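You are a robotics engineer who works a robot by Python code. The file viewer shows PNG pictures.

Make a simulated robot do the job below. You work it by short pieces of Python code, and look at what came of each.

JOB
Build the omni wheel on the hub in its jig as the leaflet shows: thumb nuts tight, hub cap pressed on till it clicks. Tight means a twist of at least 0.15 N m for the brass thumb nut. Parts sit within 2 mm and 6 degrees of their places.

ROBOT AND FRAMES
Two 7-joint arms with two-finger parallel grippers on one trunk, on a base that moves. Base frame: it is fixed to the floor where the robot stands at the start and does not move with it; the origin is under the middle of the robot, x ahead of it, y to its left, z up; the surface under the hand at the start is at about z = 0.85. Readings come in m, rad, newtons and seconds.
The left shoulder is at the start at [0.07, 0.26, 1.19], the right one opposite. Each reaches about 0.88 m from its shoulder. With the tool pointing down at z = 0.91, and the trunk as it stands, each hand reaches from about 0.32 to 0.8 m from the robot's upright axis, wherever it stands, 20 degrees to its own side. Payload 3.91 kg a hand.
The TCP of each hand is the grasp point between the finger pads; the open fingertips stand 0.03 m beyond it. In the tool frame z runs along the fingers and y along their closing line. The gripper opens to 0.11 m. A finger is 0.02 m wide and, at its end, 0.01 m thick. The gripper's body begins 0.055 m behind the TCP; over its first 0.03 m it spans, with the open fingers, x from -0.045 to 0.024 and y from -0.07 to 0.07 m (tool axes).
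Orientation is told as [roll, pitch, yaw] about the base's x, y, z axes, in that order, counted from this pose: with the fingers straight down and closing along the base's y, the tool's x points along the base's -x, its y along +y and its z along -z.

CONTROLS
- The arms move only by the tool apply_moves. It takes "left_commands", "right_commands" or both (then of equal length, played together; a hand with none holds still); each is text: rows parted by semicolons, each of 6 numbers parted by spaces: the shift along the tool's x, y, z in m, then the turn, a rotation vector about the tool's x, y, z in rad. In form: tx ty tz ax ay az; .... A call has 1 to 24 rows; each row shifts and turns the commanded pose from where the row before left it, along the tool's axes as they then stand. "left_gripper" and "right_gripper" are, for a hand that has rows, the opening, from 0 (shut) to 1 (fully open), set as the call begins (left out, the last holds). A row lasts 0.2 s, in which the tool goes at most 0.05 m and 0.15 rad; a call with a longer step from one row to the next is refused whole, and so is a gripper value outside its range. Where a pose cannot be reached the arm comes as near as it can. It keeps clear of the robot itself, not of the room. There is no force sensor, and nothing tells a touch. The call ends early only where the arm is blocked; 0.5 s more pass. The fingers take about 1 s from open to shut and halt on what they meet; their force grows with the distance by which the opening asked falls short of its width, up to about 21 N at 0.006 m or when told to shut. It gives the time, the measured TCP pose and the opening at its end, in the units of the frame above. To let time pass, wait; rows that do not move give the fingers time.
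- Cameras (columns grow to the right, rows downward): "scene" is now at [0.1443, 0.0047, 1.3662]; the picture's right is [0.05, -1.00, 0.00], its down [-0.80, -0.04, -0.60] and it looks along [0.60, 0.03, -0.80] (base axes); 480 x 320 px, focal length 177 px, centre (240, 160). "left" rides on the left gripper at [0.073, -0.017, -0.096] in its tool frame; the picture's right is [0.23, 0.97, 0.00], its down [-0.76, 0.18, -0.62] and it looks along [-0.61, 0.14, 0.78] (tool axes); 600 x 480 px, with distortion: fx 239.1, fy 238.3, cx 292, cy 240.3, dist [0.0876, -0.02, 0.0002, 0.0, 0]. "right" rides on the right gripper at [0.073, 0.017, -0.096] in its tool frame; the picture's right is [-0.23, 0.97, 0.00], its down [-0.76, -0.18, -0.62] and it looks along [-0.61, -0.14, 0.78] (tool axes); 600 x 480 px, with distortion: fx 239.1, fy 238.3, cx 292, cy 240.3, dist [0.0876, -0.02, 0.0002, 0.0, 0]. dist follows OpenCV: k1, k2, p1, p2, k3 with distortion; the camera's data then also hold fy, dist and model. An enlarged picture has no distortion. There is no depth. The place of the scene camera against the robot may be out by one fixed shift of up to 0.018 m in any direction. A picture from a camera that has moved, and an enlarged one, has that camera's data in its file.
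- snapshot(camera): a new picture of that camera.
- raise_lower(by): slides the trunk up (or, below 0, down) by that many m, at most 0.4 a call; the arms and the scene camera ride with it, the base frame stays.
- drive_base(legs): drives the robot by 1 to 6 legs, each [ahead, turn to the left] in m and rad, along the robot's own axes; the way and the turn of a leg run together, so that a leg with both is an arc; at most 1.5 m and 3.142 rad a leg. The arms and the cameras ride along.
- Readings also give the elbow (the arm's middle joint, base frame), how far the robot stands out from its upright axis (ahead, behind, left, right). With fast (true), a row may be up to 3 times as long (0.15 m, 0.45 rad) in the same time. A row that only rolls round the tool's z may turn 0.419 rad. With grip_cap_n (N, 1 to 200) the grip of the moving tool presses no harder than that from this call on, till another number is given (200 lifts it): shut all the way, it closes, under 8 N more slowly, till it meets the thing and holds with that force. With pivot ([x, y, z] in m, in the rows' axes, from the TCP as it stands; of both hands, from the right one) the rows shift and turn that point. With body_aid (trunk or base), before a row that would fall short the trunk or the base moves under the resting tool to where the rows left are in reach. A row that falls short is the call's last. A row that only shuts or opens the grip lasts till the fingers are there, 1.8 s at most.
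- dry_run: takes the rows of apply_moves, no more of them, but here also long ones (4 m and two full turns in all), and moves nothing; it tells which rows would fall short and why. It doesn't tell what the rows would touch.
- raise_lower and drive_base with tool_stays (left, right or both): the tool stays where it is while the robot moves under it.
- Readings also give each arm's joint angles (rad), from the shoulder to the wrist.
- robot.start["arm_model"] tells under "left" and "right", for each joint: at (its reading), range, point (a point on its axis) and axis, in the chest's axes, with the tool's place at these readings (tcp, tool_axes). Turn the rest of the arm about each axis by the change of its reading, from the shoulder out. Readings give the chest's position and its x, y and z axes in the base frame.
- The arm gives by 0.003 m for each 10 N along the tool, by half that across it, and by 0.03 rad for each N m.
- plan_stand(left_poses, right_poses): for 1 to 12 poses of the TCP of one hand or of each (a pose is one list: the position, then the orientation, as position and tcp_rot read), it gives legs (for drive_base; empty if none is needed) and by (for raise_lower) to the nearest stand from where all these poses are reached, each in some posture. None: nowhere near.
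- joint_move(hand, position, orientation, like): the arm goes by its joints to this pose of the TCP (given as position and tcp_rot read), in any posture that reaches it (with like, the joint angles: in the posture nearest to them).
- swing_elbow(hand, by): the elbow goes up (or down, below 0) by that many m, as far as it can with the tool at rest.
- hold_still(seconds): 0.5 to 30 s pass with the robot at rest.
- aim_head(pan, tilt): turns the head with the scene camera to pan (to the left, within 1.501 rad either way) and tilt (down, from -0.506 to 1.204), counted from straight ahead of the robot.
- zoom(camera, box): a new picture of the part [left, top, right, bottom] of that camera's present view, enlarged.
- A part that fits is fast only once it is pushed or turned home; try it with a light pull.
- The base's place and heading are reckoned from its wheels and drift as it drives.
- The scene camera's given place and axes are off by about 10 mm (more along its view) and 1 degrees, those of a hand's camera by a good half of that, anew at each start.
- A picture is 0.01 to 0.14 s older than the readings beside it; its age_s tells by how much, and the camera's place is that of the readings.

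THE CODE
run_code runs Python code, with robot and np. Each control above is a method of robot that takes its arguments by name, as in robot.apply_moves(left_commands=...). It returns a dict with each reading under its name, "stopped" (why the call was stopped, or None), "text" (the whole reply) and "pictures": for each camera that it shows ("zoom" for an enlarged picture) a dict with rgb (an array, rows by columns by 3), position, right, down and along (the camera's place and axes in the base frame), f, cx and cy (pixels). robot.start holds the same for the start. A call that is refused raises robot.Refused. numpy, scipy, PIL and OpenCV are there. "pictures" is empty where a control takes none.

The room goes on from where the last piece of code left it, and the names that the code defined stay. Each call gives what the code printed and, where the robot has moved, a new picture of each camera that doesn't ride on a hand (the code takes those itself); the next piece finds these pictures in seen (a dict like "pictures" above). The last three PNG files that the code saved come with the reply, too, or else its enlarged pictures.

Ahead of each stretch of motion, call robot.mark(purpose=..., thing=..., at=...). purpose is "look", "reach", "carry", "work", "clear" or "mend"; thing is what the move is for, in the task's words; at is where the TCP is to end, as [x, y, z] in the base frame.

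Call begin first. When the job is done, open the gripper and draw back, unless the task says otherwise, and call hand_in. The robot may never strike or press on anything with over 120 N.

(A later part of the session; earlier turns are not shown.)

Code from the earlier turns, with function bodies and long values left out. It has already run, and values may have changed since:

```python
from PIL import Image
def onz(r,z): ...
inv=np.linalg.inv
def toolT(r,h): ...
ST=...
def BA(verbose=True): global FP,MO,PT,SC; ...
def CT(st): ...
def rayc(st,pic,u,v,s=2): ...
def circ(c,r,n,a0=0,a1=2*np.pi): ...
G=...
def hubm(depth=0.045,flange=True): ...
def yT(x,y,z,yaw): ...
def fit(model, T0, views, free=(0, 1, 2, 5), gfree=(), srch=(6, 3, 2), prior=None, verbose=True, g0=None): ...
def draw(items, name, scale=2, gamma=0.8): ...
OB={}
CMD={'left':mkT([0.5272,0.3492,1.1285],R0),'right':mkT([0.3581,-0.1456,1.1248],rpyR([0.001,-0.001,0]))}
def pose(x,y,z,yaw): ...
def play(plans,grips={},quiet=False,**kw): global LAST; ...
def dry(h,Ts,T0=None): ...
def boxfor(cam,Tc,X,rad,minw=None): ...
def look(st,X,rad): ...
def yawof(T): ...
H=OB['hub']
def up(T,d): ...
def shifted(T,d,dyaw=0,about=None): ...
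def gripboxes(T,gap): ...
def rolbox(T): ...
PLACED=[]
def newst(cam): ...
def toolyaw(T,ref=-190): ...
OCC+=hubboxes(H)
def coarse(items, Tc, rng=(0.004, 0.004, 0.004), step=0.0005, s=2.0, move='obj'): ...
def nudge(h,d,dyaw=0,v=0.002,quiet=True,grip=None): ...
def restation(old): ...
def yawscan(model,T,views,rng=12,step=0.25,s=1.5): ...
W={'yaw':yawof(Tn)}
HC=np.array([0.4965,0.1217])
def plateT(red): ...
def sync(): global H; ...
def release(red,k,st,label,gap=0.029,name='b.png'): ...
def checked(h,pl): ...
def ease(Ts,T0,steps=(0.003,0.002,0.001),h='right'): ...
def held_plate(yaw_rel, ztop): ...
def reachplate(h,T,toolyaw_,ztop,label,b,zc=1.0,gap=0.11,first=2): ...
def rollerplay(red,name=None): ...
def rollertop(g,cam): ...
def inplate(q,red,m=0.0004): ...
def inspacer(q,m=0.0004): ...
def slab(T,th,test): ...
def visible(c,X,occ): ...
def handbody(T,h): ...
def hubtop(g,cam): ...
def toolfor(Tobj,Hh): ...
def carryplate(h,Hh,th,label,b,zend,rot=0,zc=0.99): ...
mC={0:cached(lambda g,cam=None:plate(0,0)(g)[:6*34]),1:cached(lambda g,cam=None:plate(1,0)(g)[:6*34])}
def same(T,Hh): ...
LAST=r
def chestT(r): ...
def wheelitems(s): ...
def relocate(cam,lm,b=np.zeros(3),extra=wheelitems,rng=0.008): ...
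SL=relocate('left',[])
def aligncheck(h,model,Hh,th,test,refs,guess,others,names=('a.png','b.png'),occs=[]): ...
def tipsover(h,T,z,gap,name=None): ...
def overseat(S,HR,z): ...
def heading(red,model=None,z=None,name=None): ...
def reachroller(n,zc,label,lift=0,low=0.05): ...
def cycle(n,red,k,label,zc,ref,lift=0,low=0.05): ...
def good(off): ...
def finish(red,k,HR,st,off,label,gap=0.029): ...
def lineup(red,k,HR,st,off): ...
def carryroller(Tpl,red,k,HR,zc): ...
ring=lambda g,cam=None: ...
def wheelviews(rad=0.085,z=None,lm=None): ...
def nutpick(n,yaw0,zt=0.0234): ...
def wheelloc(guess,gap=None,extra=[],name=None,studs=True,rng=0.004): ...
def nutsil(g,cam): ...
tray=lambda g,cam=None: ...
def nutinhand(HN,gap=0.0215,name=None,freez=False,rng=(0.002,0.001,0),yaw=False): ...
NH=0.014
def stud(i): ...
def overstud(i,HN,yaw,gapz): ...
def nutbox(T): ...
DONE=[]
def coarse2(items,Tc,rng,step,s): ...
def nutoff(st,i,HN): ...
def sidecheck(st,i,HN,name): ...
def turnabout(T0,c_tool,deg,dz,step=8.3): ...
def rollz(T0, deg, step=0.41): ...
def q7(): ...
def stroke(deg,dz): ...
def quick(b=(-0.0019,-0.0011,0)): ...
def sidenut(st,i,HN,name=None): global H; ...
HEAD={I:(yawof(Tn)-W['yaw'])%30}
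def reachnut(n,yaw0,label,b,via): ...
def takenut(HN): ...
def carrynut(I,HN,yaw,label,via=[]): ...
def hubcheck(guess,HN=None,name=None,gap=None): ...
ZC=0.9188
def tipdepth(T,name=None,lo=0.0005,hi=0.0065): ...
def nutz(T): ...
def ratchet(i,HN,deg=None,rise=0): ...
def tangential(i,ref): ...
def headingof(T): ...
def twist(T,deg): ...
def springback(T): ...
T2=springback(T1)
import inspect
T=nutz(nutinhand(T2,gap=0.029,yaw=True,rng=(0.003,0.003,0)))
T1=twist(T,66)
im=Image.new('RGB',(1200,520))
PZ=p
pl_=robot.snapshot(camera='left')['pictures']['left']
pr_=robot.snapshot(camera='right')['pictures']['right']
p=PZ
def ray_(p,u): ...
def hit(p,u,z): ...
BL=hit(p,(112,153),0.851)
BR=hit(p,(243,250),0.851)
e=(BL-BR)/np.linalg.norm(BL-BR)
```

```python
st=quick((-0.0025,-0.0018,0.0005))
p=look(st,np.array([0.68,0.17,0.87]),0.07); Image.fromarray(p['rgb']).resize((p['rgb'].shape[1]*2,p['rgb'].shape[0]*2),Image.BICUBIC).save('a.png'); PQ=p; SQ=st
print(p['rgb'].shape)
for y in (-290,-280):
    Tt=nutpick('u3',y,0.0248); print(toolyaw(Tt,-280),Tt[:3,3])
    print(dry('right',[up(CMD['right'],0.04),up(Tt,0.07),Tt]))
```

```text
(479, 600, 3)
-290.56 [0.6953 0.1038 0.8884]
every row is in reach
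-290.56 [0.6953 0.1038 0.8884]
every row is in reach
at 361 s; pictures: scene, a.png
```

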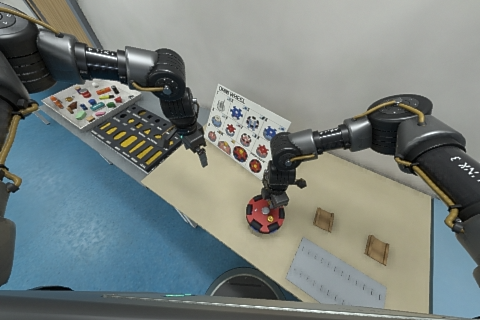

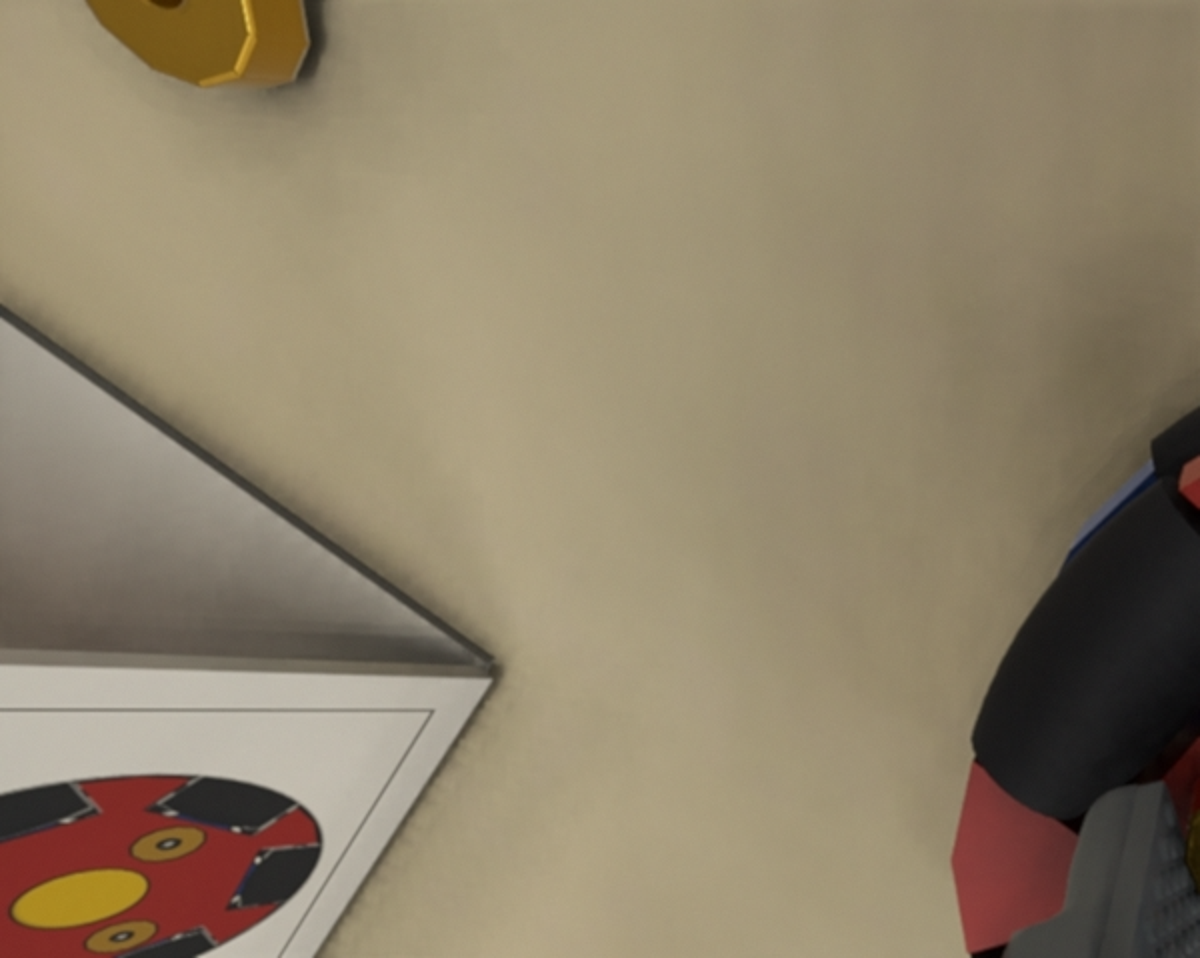

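```python
a=onz(rayc(SQ,PQ,496,668),0.8515); b=onz(rayc(SQ,PQ,0,308),0.851); print(a,b,np.degrees(np.arctan2(*(b-a)[1::-1])))
e=(b-a)/np.linalg.norm(b-a); n=np.array([-e[1],e[0],0]); print('nut to side plane',(a-OB['u3'][:3,3])@n)
o,d=rayc(SQ,PQ,0,655); t=((a-o)@n)/(d@n); c=o+t*d; print(c,np.degrees(np.arctan2((c-a)[2],(c-a)@e)))
print(onz(rayc(SQ,PQ,200,84),0.8636))
```

```text
[0.6561 0.1904 0.8515] [0.7284 0.165  0.851 ] -19.34528949303667
nut to side plane 0.06869027162262614
[0.6862 0.1798 0.9094] 61.39739893299481
[0.6904 0.1148 0.8636]
at 361 s; pictures: none, as the robot has not moved
```

```python
robot.mark(purpose='clear',thing='brass thumb nut',at=list(up(CMD['right'],0.03)[:3,3]))
T2=springback(T1)
HN=reachnut('u3',-290,'brass thumb nut',np.array([-0.002,-0.001,0.0004]),[pose(0.635,0.092,0.985,-280)])
pr_=robot.snapshot(camera='right')['pictures']['right']; Image.fromarray(pr_['rgb']).save('c.png')
```

```text
nut in hand [-0.32 -0.64 23.33] flat off by -6.0 deg | free fit [-0.25 -0.6  23.11] tilt [-0.4  0.3]
spring-back along the clockwise tangent -0.52 mm
right t 365.0 pos [0.695  0.1013 0.8883] rot [-0.003, 0.003, 1.203] grip 0.036 | err mm [-2.3 -3.5  0.3] mrad [-4. -2. -9.] q [1.26, 0.141, -1.958, 0.97, -1.049, -0.026, 1.609] stop None
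nut in hand [-2.79  1.68 24.8 ] flat off by -0.5 deg | free fit [-2.87  1.63 24.73] tilt [-1.2 -0.5]
at 365 s; pictures: scene, a.png, c.png
```

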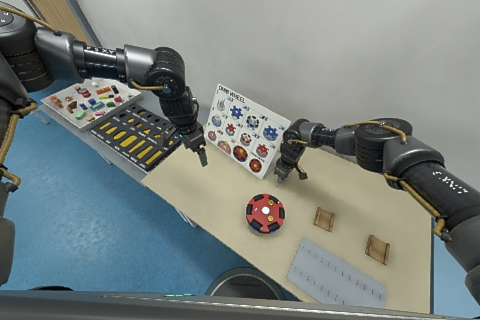

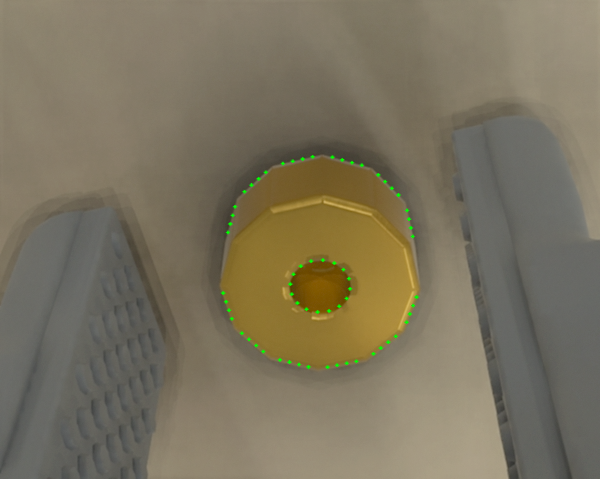

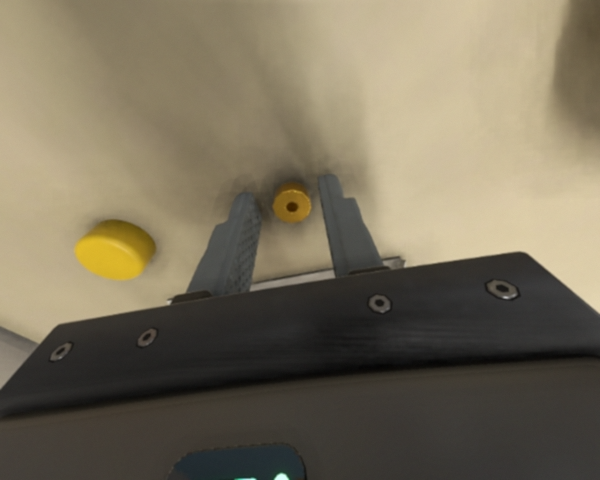

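```python
SCAP=newst('right'); Tt_=toolT(LAST,'right'); 
Tt_[:3,3]=OB['u3'][:3,3]-Tt_[:3,:3]@HN[:3,3]; ST[SCAP]['T']=Tt_.copy(); SC[SCAP]=Tt_.copy(); print(Tt_[:3,3],CMD['right'][:3,3])
PCAP=look(SCAP,np.array([0.808,0.070,0.859]),0.034); Image.fromarray(PCAP['rgb']).save('b.png')
HN=takenut(HN)
```

```text
[0.6958 0.1007 0.8884] [0.6973 0.1048 0.888 ]
nut in hand [ 0.6   0.09 24.13] flat off by -9.6 deg | free fit [ 0.6   0.09 24.13] tilt [0.1 0.1]
nut in hand [ 0.44  0.04 24.46] flat off by -9.7 deg | free fit [ 0.6   0.11 24.12] tilt [0.  0.2]
grip 0.0198
at 367 s; pictures: scene, b.png
```

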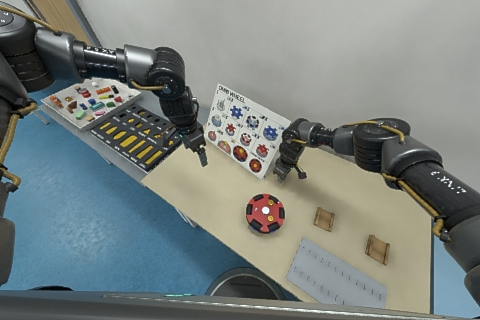

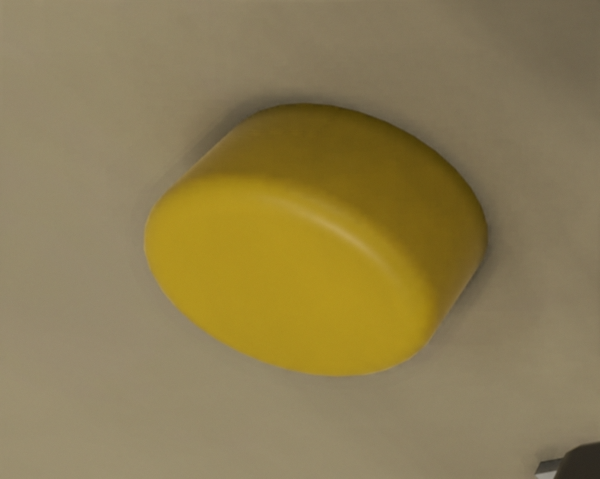

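```python
T=nutinhand(HN,yaw=True,name='a.png')
s=restation(SL); Tc=yT(*HC,ZC,np.radians(W['yaw'])); q=look(s,Tc[:3,3]+[0,0,0.005],0.085); q3=look(s,H[:3,3],0.055)
OCC[:]=sum([rolbox(t) for t in PLACED],[])+sum([nutbox(up(stud(j),0.004)) for j in DONE],[])
Tq=shifted(Tc,coarse([(q,mC[1],Tc)],CT(s),(0.003,0.003,0),0.0005,2)); Tq=yawscan(mC[1],Tq,[(q,CT(s))],6); Tq,_=fit(mC[1],Tq,[(q,CT(s))],free=(0,1,5),srch=(4,3,2))
Th,_=fit(hubm(0.008,False),up(Tq,0.9316-ZC),[(q3,CT(s))],free=(0,1,5),srch=(4,3,2),prior=[0.001]*5+[0.01])
OCC[:]=[]
draw([(q3,CT(s),[(hubm(0.008,False),Th,None)])],'b.png',2,0.6)
print(W['yaw'],yawof(Th))
for j in DONE:
    q2=look(s,stud(j)[:3,3],0.03); T=up(Th@inv(H)@stud(j),0.0015); T=yawscan(nutsil,T,[(q2,CT(s))],15,1,1.5); T,_=fit(nutsil,T,[(q2,CT(s))],free=(0,2,5),srch=(4,3,2),verbose=False); print(j,(T[2,3]-Th[2,3])*1000,(yawof(T)-yawof(Th))%30)
```

```text
nut in hand [ 0.44  0.04 24.46] flat off by -9.7 deg | free fit [ 0.61  0.1  24.11] tilt [0.1 0.2]
 fit pos [0.4967 0.1215 0.9188] rpy deg [  0.     0.   -13.45] n 125 inl 117 med 0.30 {}
 fit pos [0.4972 0.1218 0.9316] rpy deg [  0.     0.   -13.34] n 94 inl 72 med 0.30 {}
-13.290698359645981 -13.340177129371652
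2 1.5833190390553975 13.211198800124269
0 1.3531928151457873 15.715662669652929
at 367 s; pictures: a.png, b.png
```

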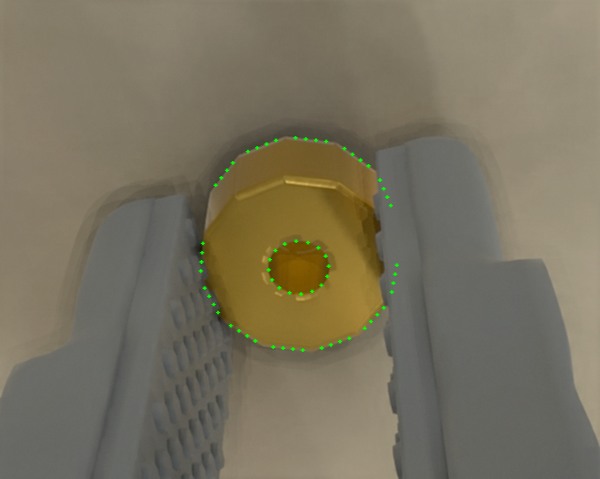

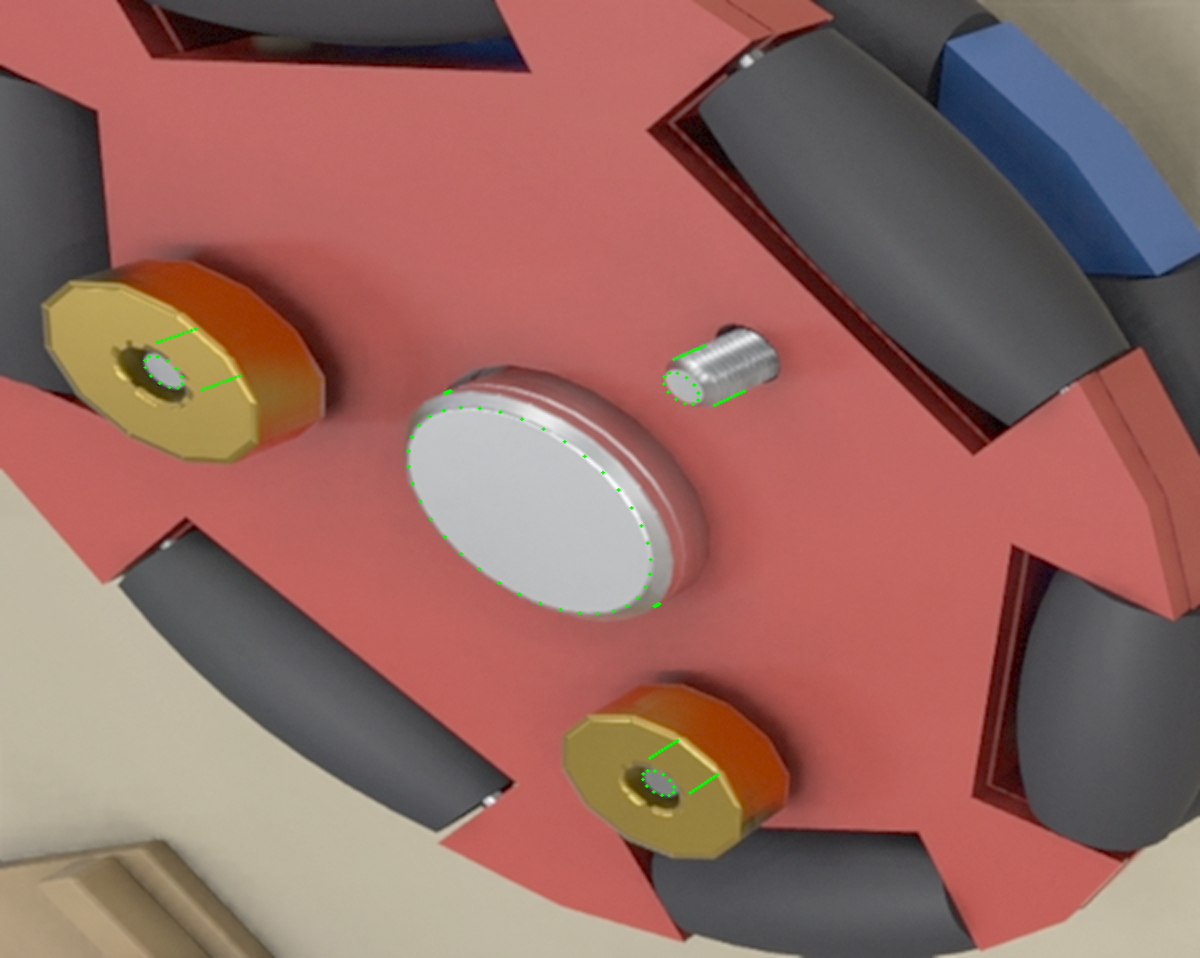

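```python
I=1
HN[2,3]=0.0243; HN=nutinhand(HN)
y0=toolyaw(CMD['right'],-290)
via=[pose(0.63,0.092,0.985,y0+8),pose(0.58,0.105,0.995,-195),pose(0.53,0.13,0.995,-100)]
st,HN,d=carrynut(I,HN,-10,'brass thumb nut',via)
print(q7())
```

```text
nut in hand [ 0.51  0.06 24.3 ] flat off by -9.5 deg | free fit [ 0.62  0.1  24.1 ] tilt [0.1 0.2]
right t 376.0 pos [0.4848 0.1563 0.9747] rot [0.002, -0.002, -0.185] grip 0.0198 | err mm [-4.  -0.7  1.3] mrad [  2.  -2. -10.] q [1.56, -0.075, -2.197, 1.796, -0.96, -0.145, -2.34] stop None
nut in hand [ 0.47  0.08 24.3 ] flat off by -8.8 deg | free fit [ 0.02 -0.09 25.26] tilt [1.6 0.4]
hub -14.18; hub in cover [ 0.66  0.24 12.8 ] -0.82 bias [-3.  -0.8  0.9]
nut bottom vs stud tip mm [-1.32  0.12  4.35] tilt [ 0.05 -0.13]
-2.34
at 376 s; pictures: scene, a.png
```

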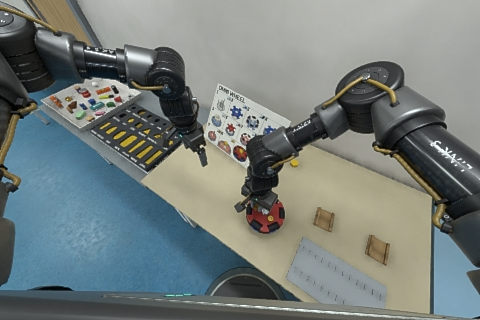

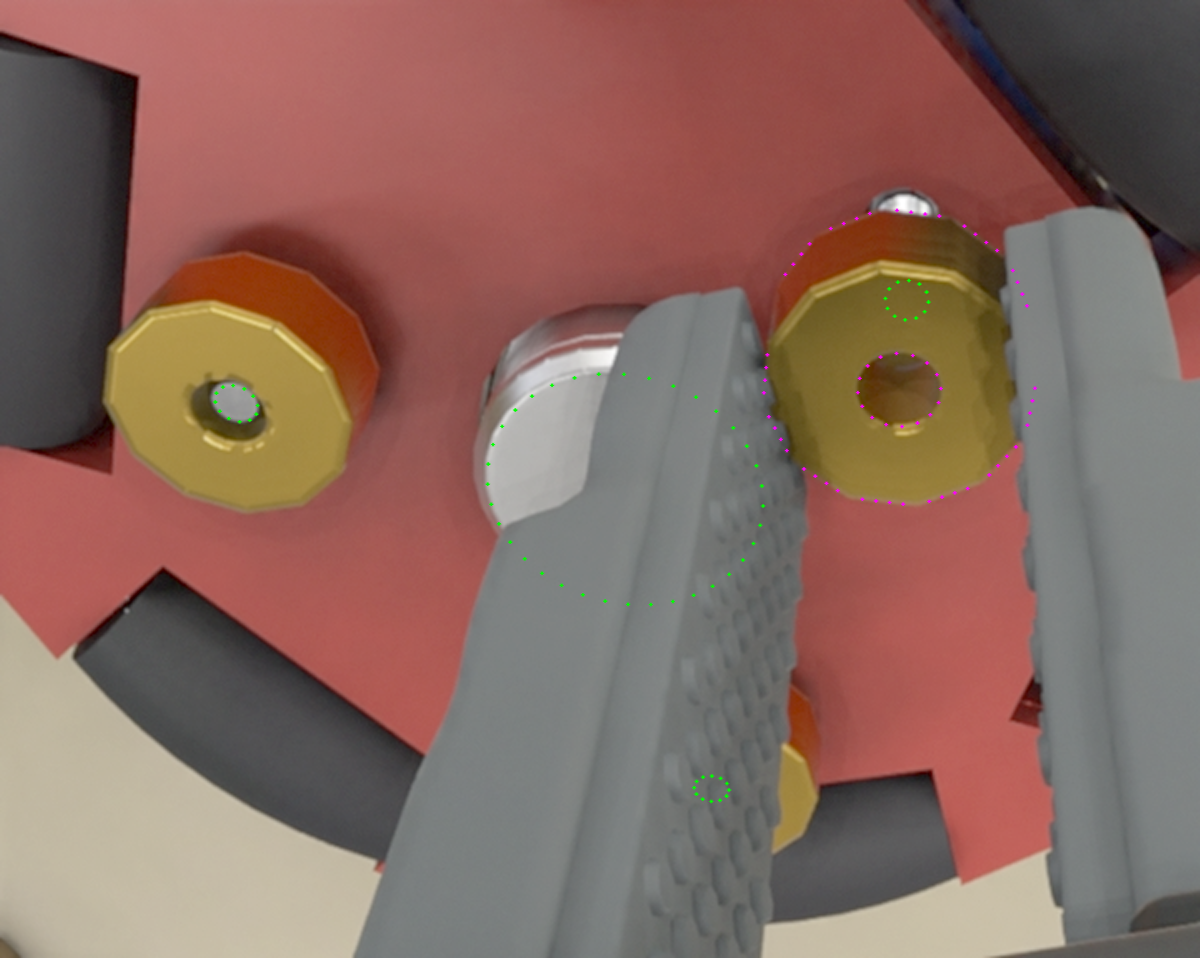

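```python
SC[st]=shifted(SC[st],[0,0,0],-13.3-W['yaw'],H[:3,3]); W['yaw']=-13.3; sync()
p=look(st,stud(I)[:3,3]-[0,0,0.006],0.018)
foot=lambda g,cam=None: circ([0,0,-0.0128],0.0034,32)
print({k:v for k,v in G.items() if 'st' in k or 'nut' in k or 'hole' in k})
s=restation(SL); q=look(s,stud(I)[:3,3]+[0,0,0.004],0.028); q3=look(s,H[:3,3],0.055)
OCC[:]=gripboxes(SC[st],0.021)+handbody(SC[st],'right')+nutbox(SC[st]@HN)
Th,_=fit(hubm(0.008,False),H,[(q3,CT(s))],free=(0,1,5),srch=(4,3,2),prior=[0.001]*5+[0.01])
SC[s]=shifted(SC[s],H[:3,3]-Th[:3,3])
OCC[:]=gripboxes(SC[st],0.021)+handbody(SC[st],'right')
Tn=SC[st]@HN; Tn=shifted(Tn,coarse([(q,nutsil,Tn)],CT(s),(0.002,0,0.002),0.00025,2)); Tn2,_=fit(nutsil,Tn,[(q,CT(s))],free=(0,2,5),srch=(4,3,2)); OCC[:]=[]
print('side: nut vs stud',((Tn2[:3,3]-stud(I)[:3,3]-[0,0,NH])*1000).round(2)); nutoff(st,I,HN)
draw([(p,CT(st),[(foot,stud(I),None)]),(q,CT(s),[(hubm(0.008,False),H,None),(nutsil,Tn2,None)])],'a.png',1,0.7)
```

```text
{'hole': 0.00343, 'sphole': 0.0035, 'str': np.float64(0.0029343920449651714), 'sttop': np.float64(0.0018972356889118674), 'nutR': 0.01096, 'nuth': 0.00329, 'nutH': 0.01013}
 fit pos [0.4969 0.1219 0.9316] rpy deg [  0.     0.   -13.28] n 17 inl 10 med 0.11 {}
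 fit pos [0.4866 0.1562 0.9495] rpy deg [ -0.02   0.14 -75.99] n 7 inl 6 med 0.08 {}
side: nut vs stud [0.4  0.06 3.94]
nut bottom vs stud tip mm [-1.32  0.1   4.35] tilt [ 0.06 -0.13]
at 376 s; pictures: a.png
```

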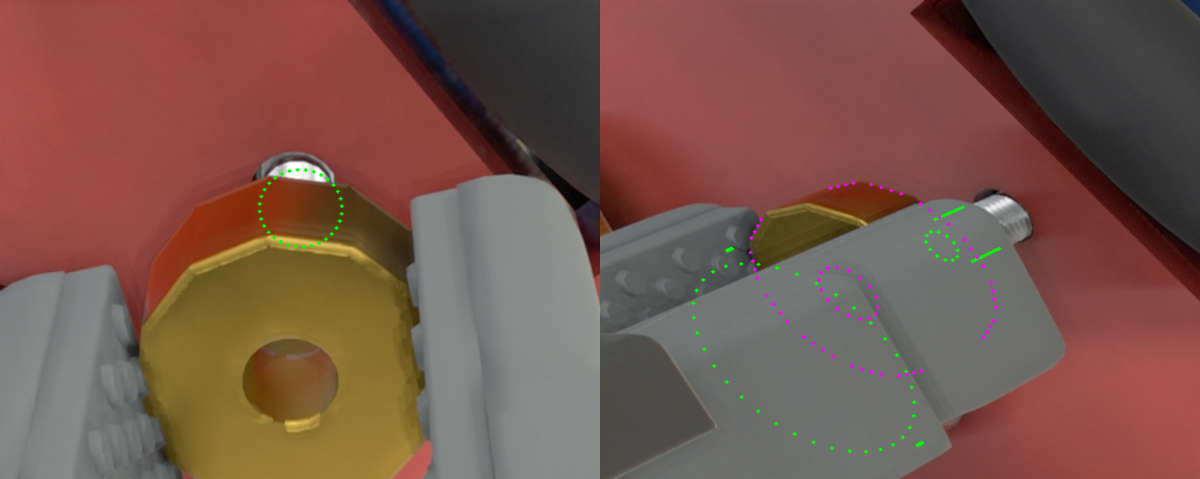

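```python
nudge('right',[-0.0001,-0.0002,-0.008],v=0.003,quiet=False)
T=nutz(nutinhand(HN,yaw=True,name='a.png'))
p=robot.zoom(camera='right',box=boxfor('right',MO['right'],T[:3,3]+[0,0,0.008],0.02))['pictures']['zoom']; Image.fromarray(p['rgb']).save('b.png')
```

```text
right t 377.1 pos [0.4851 0.1563 0.9653] rot [0.002, -0.002, -0.185] grip 0.0198 | err mm [-3.6 -0.5 -0.1] mrad [  2.  -2. -10.] q [1.543, -0.075, -2.208, 1.778, -0.951, -0.152, -2.354] stop None
nut in hand [ 0.54  0.08 24.3 ] flat off by -9.3 deg | free fit [ 0.74  0.14 23.91] tilt [0.3 0.1]
at 377 s; pictures: scene, a.png, b.png
```

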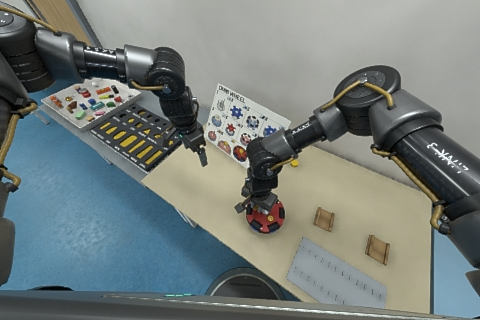

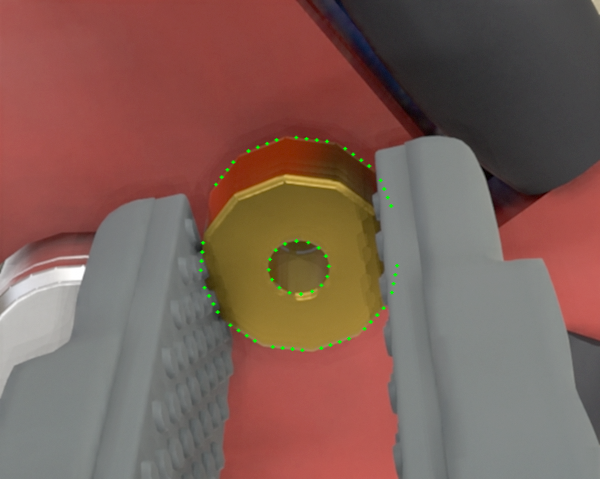

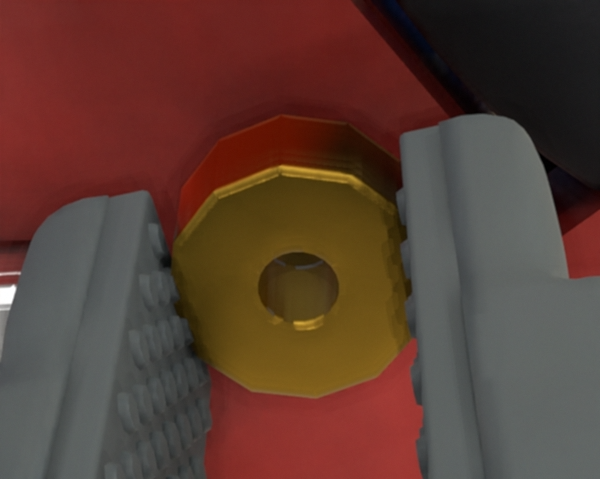

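```python
nudge('right',[0,0,-0.0045],v=0.002,quiet=False)
T=nutz(nutinhand(T,yaw=True)); z0=tipdepth(T,'c.png',hi=0.008); print('fingertips at %.1f'%((z0+T[2,3]-0.0314)*1000))
```

```text
right t 378.4 pos [0.4858 0.1564 0.9618] rot [0.003, 0.0, -0.185] grip 0.0198 | err mm [-2.9 -0.4  0.9] mrad [  3.  -1. -10.] q [1.534, -0.075, -2.211, 1.772, -0.946, -0.157, -2.361] stop None
nut in hand [ 0.97  0.16 23.91] flat off by -9.1 deg | free fit [ 0.89  0.14 24.07] tilt [-0.   0.2]
stud tip lies 5.90 mm under the nut top
fingertips at -1.4
at 378 s; pictures: scene, c.png
```

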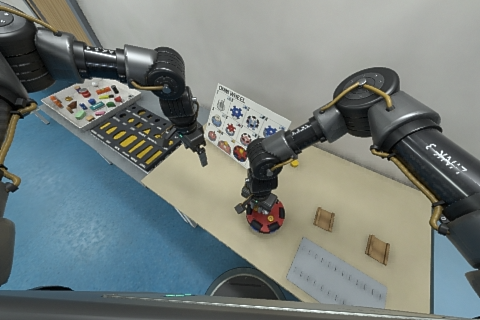

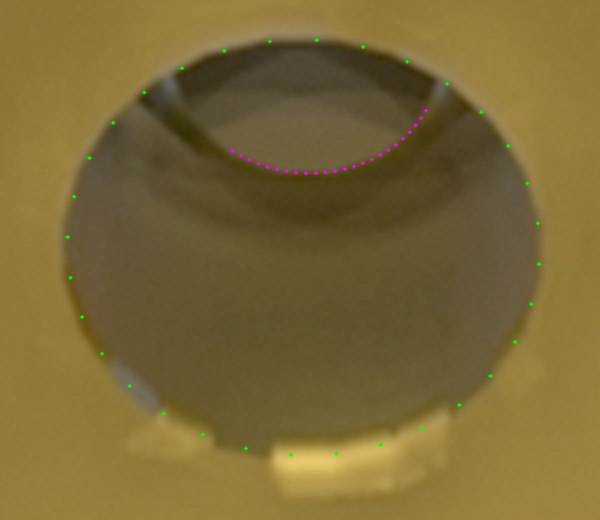

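```python
robot.mark(purpose='work',thing='brass thumb nut (screw on)',at=list(CMD['right'][:3,3]))
y0=yawof(T); deg=np.degrees(2.9-q7())
r=play({'right':checked('right',rollz(CMD['right'],deg))})
T=nutz(nutinhand(T,yaw=True,name='a.png')); z=tipdepth(T,'b.png'); print('turned',deg,'slip',(yawof(T)-y0+15)%30-15,'advance',(z0-z)*1000,'fingertips at %.1f'%((z+T[2,3]-0.0314)*1000))
```

```text
right t 381.7 pos [0.4833 0.1566 0.963 ] rot [-0.002, -0.004, 0.837] grip 0.0198 | err mm [-5.4 -0.2  2.1] mrad [  2.  -4. -11.] q [1.344, 0.026, -1.916, 1.731, -1.255, -0.283, 2.791] stop None
nut in hand [ 0.78  0.15 24.06] flat off by -8.8 deg | free fit [ 0.81  0.16 23.98] tilt [-0.1  0. ]
stud tip lies 5.15 mm under the nut top
turned 301.4330960183261 slip 0.2024927476583258 advance 0.7500000000000007 fingertips at -2.3
at 382 s; pictures: scene, a.png, b.png
```

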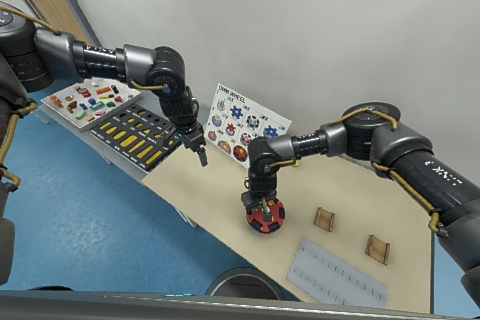

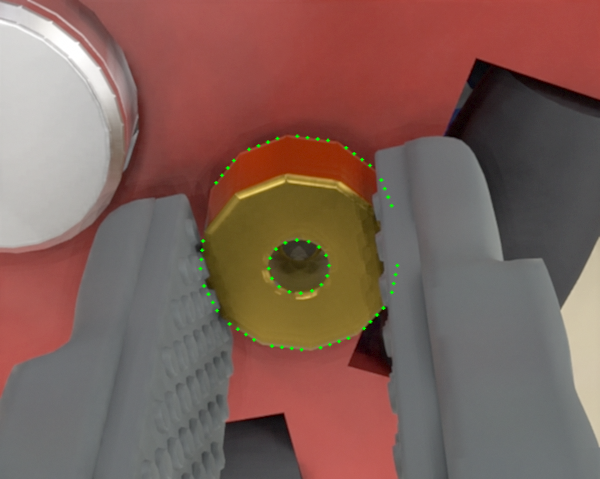

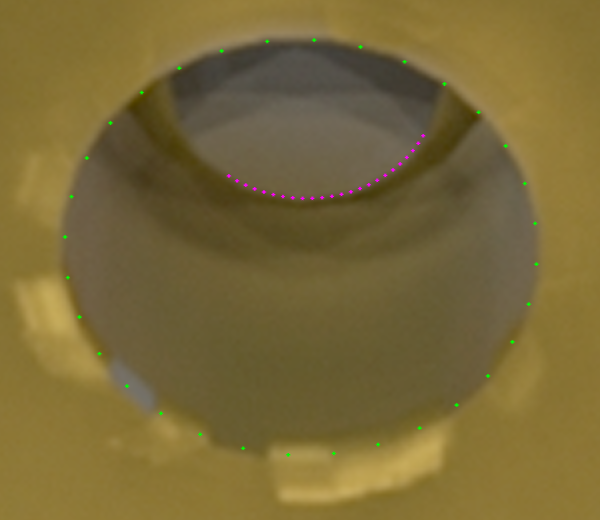

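```python
T,z=ratchet(I,T)
```

```text
nut in hand [ 0.29  0.77 23.97] flat off by -14.9 deg | free fit [ 0.5   0.84 23.59] tilt [-0.1  0.3]
nut in hand [ 1.36  0.19 23.58] flat off by 13.8 deg | free fit [ 1.09  0.12 24.09] tilt [-0.1  0.1]
stud tip lies 5.15 mm under the nut top
right t 390.5 pos [0.4836 0.1561 0.9614] rot [0.001, -0.005, 0.847] grip 0.0199 | err mm [-5.1 -0.7  0.5] mrad [  4.  -3. -13.] q [1.337, 0.028, -1.913, 1.726, -1.257, -0.288, 2.772] stop None
nut in hand [ 0.75  0.18 24.07] flat off by 7.5 deg | free fit [ 0.7   0.17 24.15] tilt [-0.1 -0. ]
stud tip lies 4.25 mm under the nut top
== turned 323, slip mod 30: -7.3, advance 0.90, in hand [ 0.7  0.2 24.2] fingertips at -3.0
at 390 s; pictures: scene, a.png, b.png
```

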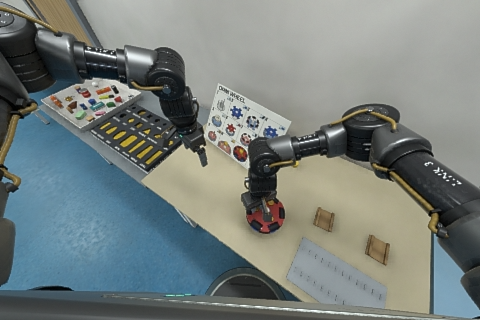

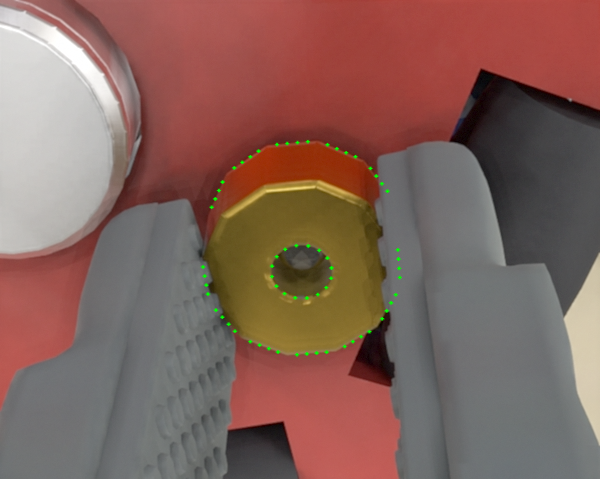

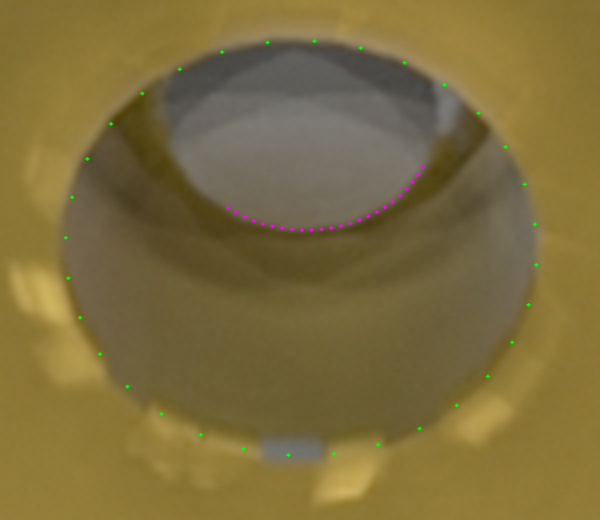

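```python
T,z=ratchet(I,T,rise=0.0005)
```

```text
nut in hand [ 0.67  1.44 24.17] flat off by 3.0 deg | free fit [ 0.14  1.3  25.18] tilt [ 0.  -0.1]
nut in hand [ 0.7   0.13 25.18] flat off by -0.3 deg | free fit [ 0.82  0.16 24.95] tilt [ 0.1 -0.1]
stud tip lies 4.25 mm under the nut top
right t 399.1 pos [0.4852 0.1574 0.9613] rot [0.002, -0.006, 0.855] grip 0.0199 | err mm [-3.5  0.6 -0.1] mrad [ 6. -2. -8.] q [1.335, 0.03, -1.915, 1.726, -1.255, -0.29, 2.765] stop None
nut in hand [ 0.8   0.17 24.97] flat off by -7.4 deg | free fit [ 0.74  0.18 25.04] tilt [-0.2  0.2]
stud tip lies 3.40 mm under the nut top
== turned 322, slip mod 30: -7.0, advance 0.85, in hand [ 0.8  0.2 25. ] fingertips at -3.0
at 399 s; pictures: scene, a.png, b.png
```

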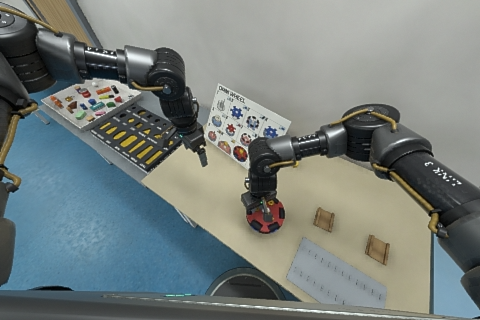

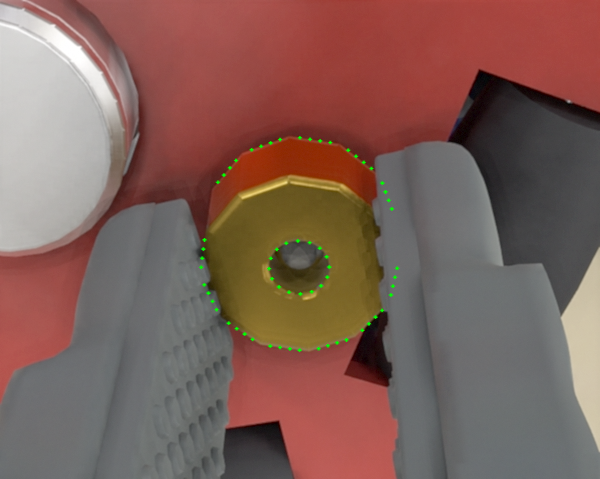

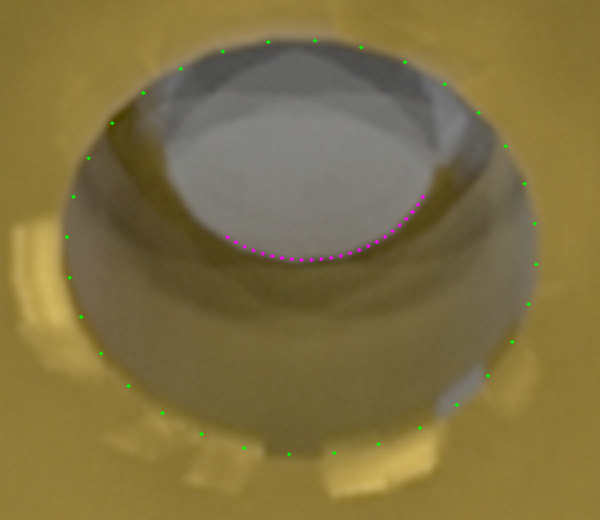

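```python
T,z=ratchet(I,T,rise=0.0)
```

```text
nut in hand [ 1.21  1.74 24.99] flat off by -11.8 deg | free fit [ 0.71  1.63 25.97] tilt [0.1 0. ]
nut in hand [ 1.28  0.25 25.98] flat off by 12.1 deg | free fit [ 0.97  0.16 26.63] tilt [0.2 0.1]
stud tip lies 3.30 mm under the nut top
right t 407.7 pos [0.4837 0.1545 0.9607] rot [0.0, -0.002, 0.845] grip 0.0196 | err mm [-5.  -2.3 -0.7] mrad [  2.  -1. -15.] q [1.34, 0.03, -1.909, 1.733, -1.262, -0.286, 2.78] stop None
nut in hand [ 0.58  0.1  26.64] flat off by 7.5 deg | free fit [ 0.6   0.12 26.59] tilt [-0.1  0.1]
stud tip lies 2.45 mm under the nut top
== turned 322, slip mod 30: -6.0, advance 0.85, in hand [ 0.6  0.1 26.5] fingertips at -2.4
at 408 s; pictures: scene, a.png, b.png
```

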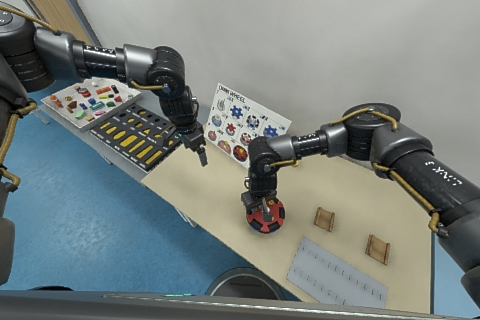

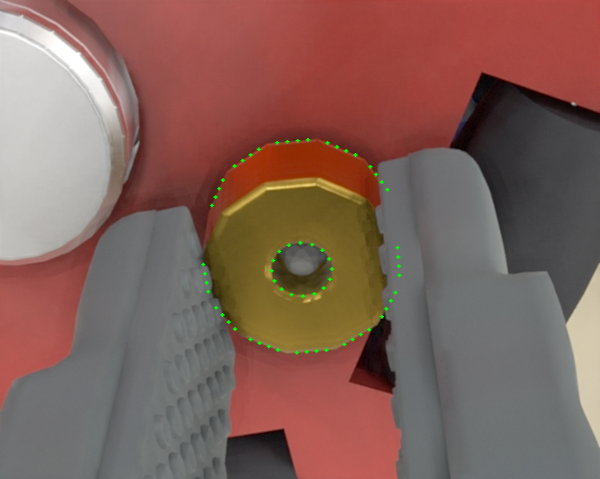

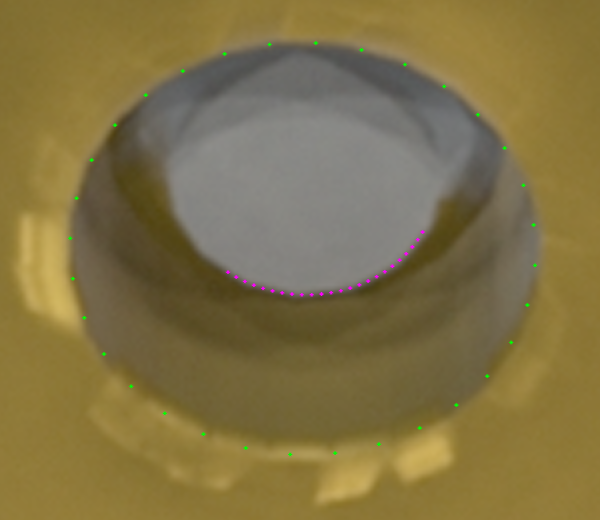

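```python
T,z=ratchet(I,T,deg=190,rise=-0.0012)
```

```text
nut in hand [-0.66 -1.25 26.53] flat off by -6.0 deg | free fit [-0.09 -1.07 25.57] tilt [ 0.4 -0.2]
nut in hand [-0.12  0.01 25.  ] flat off by -11.7 deg | free fit [ 0.03  0.07 24.73] tilt [0.2 0.3]
stud tip lies 2.35 mm under the nut top
right t 413.9 pos [0.4841 0.1567 0.9599] rot [0.006, 0.003, 0.853] grip 0.0198 | err mm [-4.6 -0.1 -0.3] mrad [ 2.  6. -7.] q [1.346, 0.021, -1.936, 1.717, -1.236, -0.272, 2.766] stop None
nut in hand [ 0.61  0.15 24.71] flat off by 7.3 deg | free fit [ 0.63  0.13 24.75] tilt [ 0.4 -0.1]
stud tip lies 1.90 mm under the nut top
== turned 190, slip mod 30: -11.0, advance 0.45, in hand [ 0.6  0.1 24.8] fingertips at -4.7
at 414 s; pictures: scene, a.png, b.png
```

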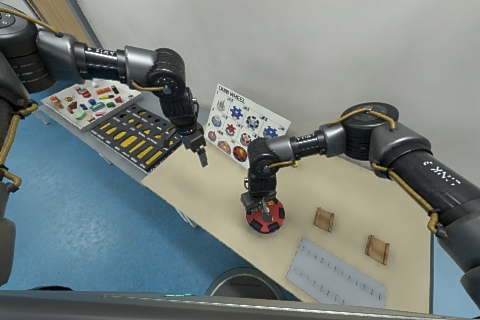

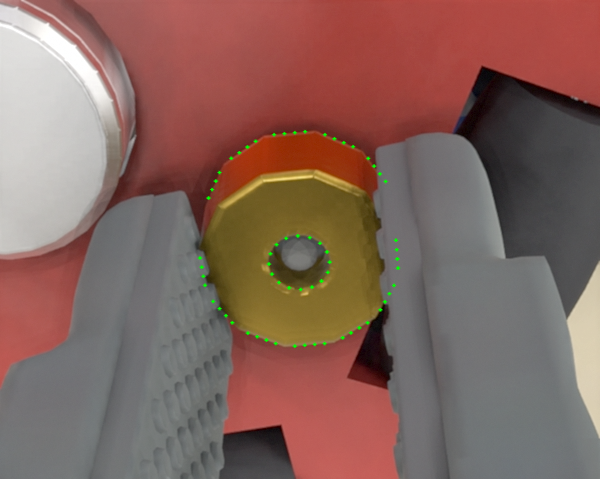

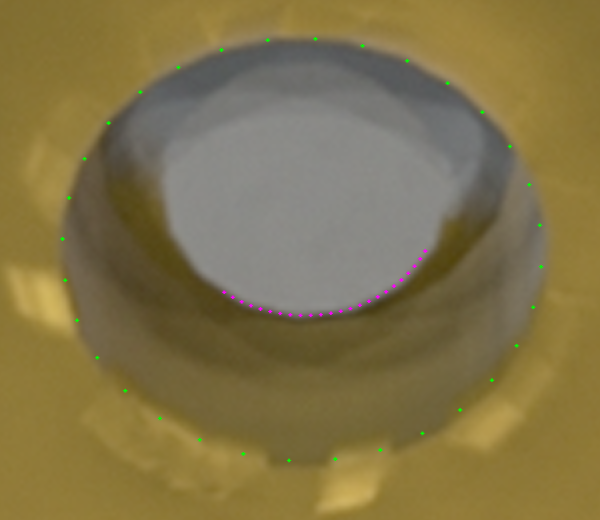

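```python
robot.mark(purpose='work',thing='brass thumb nut (tighten)',at=list(up(CMD['right'],-0.002)[:3,3]))
play({'right':[up(CMD['right'],0.0008)]*3},{'right':0.028},quiet=True)
y=toolyaw(CMD['right'],-311); ytg=tangential(I,-253); back=(ytg+35)-y; print(y,ytg,back)
pl=rollz(CMD['right'],-back,0.3); pl=[up(t,-0.003*np.clip((toolyaw(t,-260)-(ytg-30))/45,0,1)) for t in pl]
play({'right':pl},quiet=True)
T=nutz(nutinhand(T,gap=0.028,yaw=True,rng=(0.003,0.003,0))); z=tipdepth(T,'c.png'); print('in hand',T[:3,3]*1000)
T1=twist(T,70)
im=Image.new('RGB',(1200,520)); im.paste(Image.open('c.png'),(0,0)); im.paste(Image.open('b.png'),(600,0)); im.save('d.png')
```

```text
-310.7455539296957 -253.3 92.44555392969568
nut in hand [-1.61 -0.19 24.8 ] flat off by 9.8 deg | free fit [-0.87  0.03 23.17] tilt [0.5 0.1]
stud tip lies 2.00 mm under the nut top
in hand [-0.9064  0.0302 23.168 ]
nut in hand [-1.3   0.11 23.17] flat off by 8.3 deg | free fit [-1.12  0.15 22.89] tilt [ 0.4 -0. ]
stud tip lies 2.00 mm under the nut top
right t 418.6 pos [0.4848 0.1558 0.9584] rot [0.004, 0.003, 1.244] grip 0.021 | err mm [-3.9 -1.   0.4] mrad [-2.  5. -7.] q [1.37, 0.012, -1.97, 1.724, -1.203, -0.253, 2.389] stop None
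nut in hand [ 0.22  0.36 22.87] flat off by -11.4 deg | free fit [-0.38  0.22 24.03] tilt [0.5 0.6]
stud tip lies 1.80 mm under the nut top
== twisted 70 (full slip would read -10.0), slip mod 30: 7.3, advance 0.20, width 19.8 -> 21.0, in hand [-1.2  0.1 22.9] [-0.4  0.2 24. ]
at 419 s; pictures: scene, a.png, b.png, d.png
```

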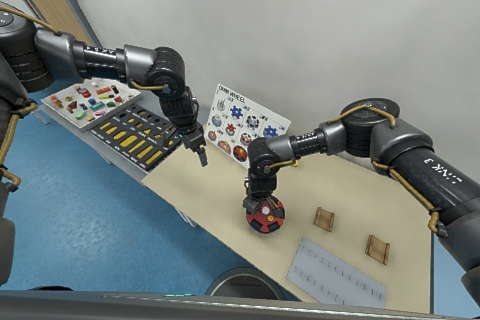

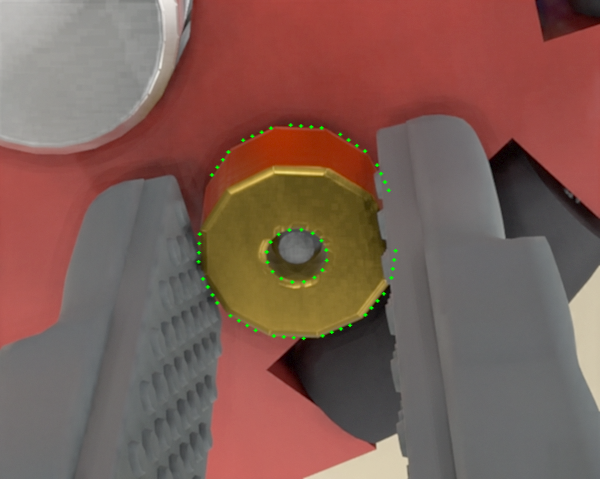

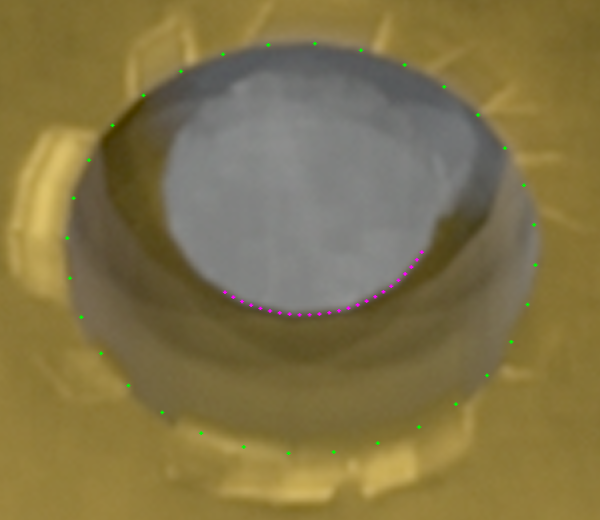

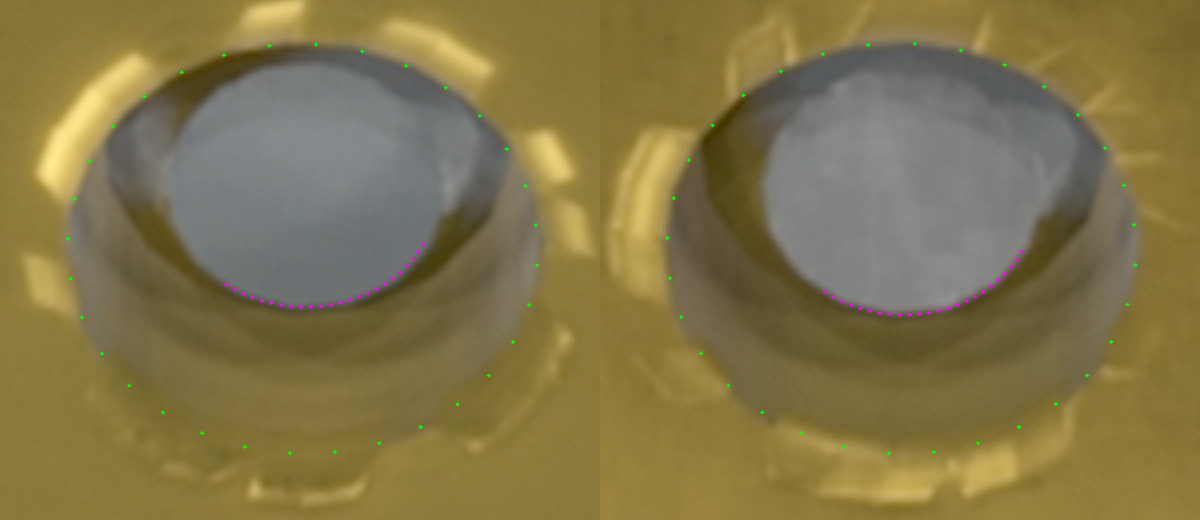

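```python
def again(T1,deg=68):
    T2=springback(T1)
    play({'right':rollz(CMD['right'],-deg)},quiet=True)
    T=nutz(nutinhand(T2,gap=0.029,yaw=True,rng=(0.003,0.003,0))); z=tipdepth(T,'c.png'); print('in hand',T[:3,3]*1000)
    T1=twist(T,deg)
    im=Image.new('RGB',(1200,520)); im.paste(Image.open('c.png'),(0,0)); im.paste(Image.open('b.png'),(600,0)); im.save('d.png'); return T1
T1=again(T1)
```

```text
nut in hand [ 0.97  2.78 23.97] flat off by 12.7 deg | free fit [ 0.49  2.68 24.92] tilt [0.3 0.3]
spring-back along the clockwise tangent -2.51 mm
nut in hand [-1.31  0.4  24.93] flat off by -6.7 deg | free fit [-1.26  0.43 24.91] tilt [0.4 0.3]
stud tip lies 1.90 mm under the nut top
in hand [-1.3184  0.402  24.9744]
nut in hand [-0.99  0.12 24.97] flat off by -6.4 deg | free fit [-0.85  0.15 24.78] tilt [ 0.4 -0.1]
stud tip lies 1.90 mm under the nut top
right t 423.1 pos [0.4838 0.1553 0.9612] rot [0.0, -0.001, 1.247] grip 0.0212 | err mm [-4.9 -1.5  3.2] mrad [ 1. -0. -4.] q [1.375, 0.01, -1.981, 1.728, -1.19, -0.257, 2.391] stop None
nut in hand [-0.26  0.14 24.78] flat off by -13.7 deg | free fit [-0.28  0.16 24.84] tilt [0.1 0.4]
stud tip lies 1.90 mm under the nut top
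== twisted 68 (full slip would read -8.0), slip mod 30: -7.2, advance 0.00, width 19.8 -> 21.2, in hand [-0.9  0.2 24.8] [-0.3  0.1 24.8]
at 423 s; pictures: scene, a.png, b.png, d.png
```

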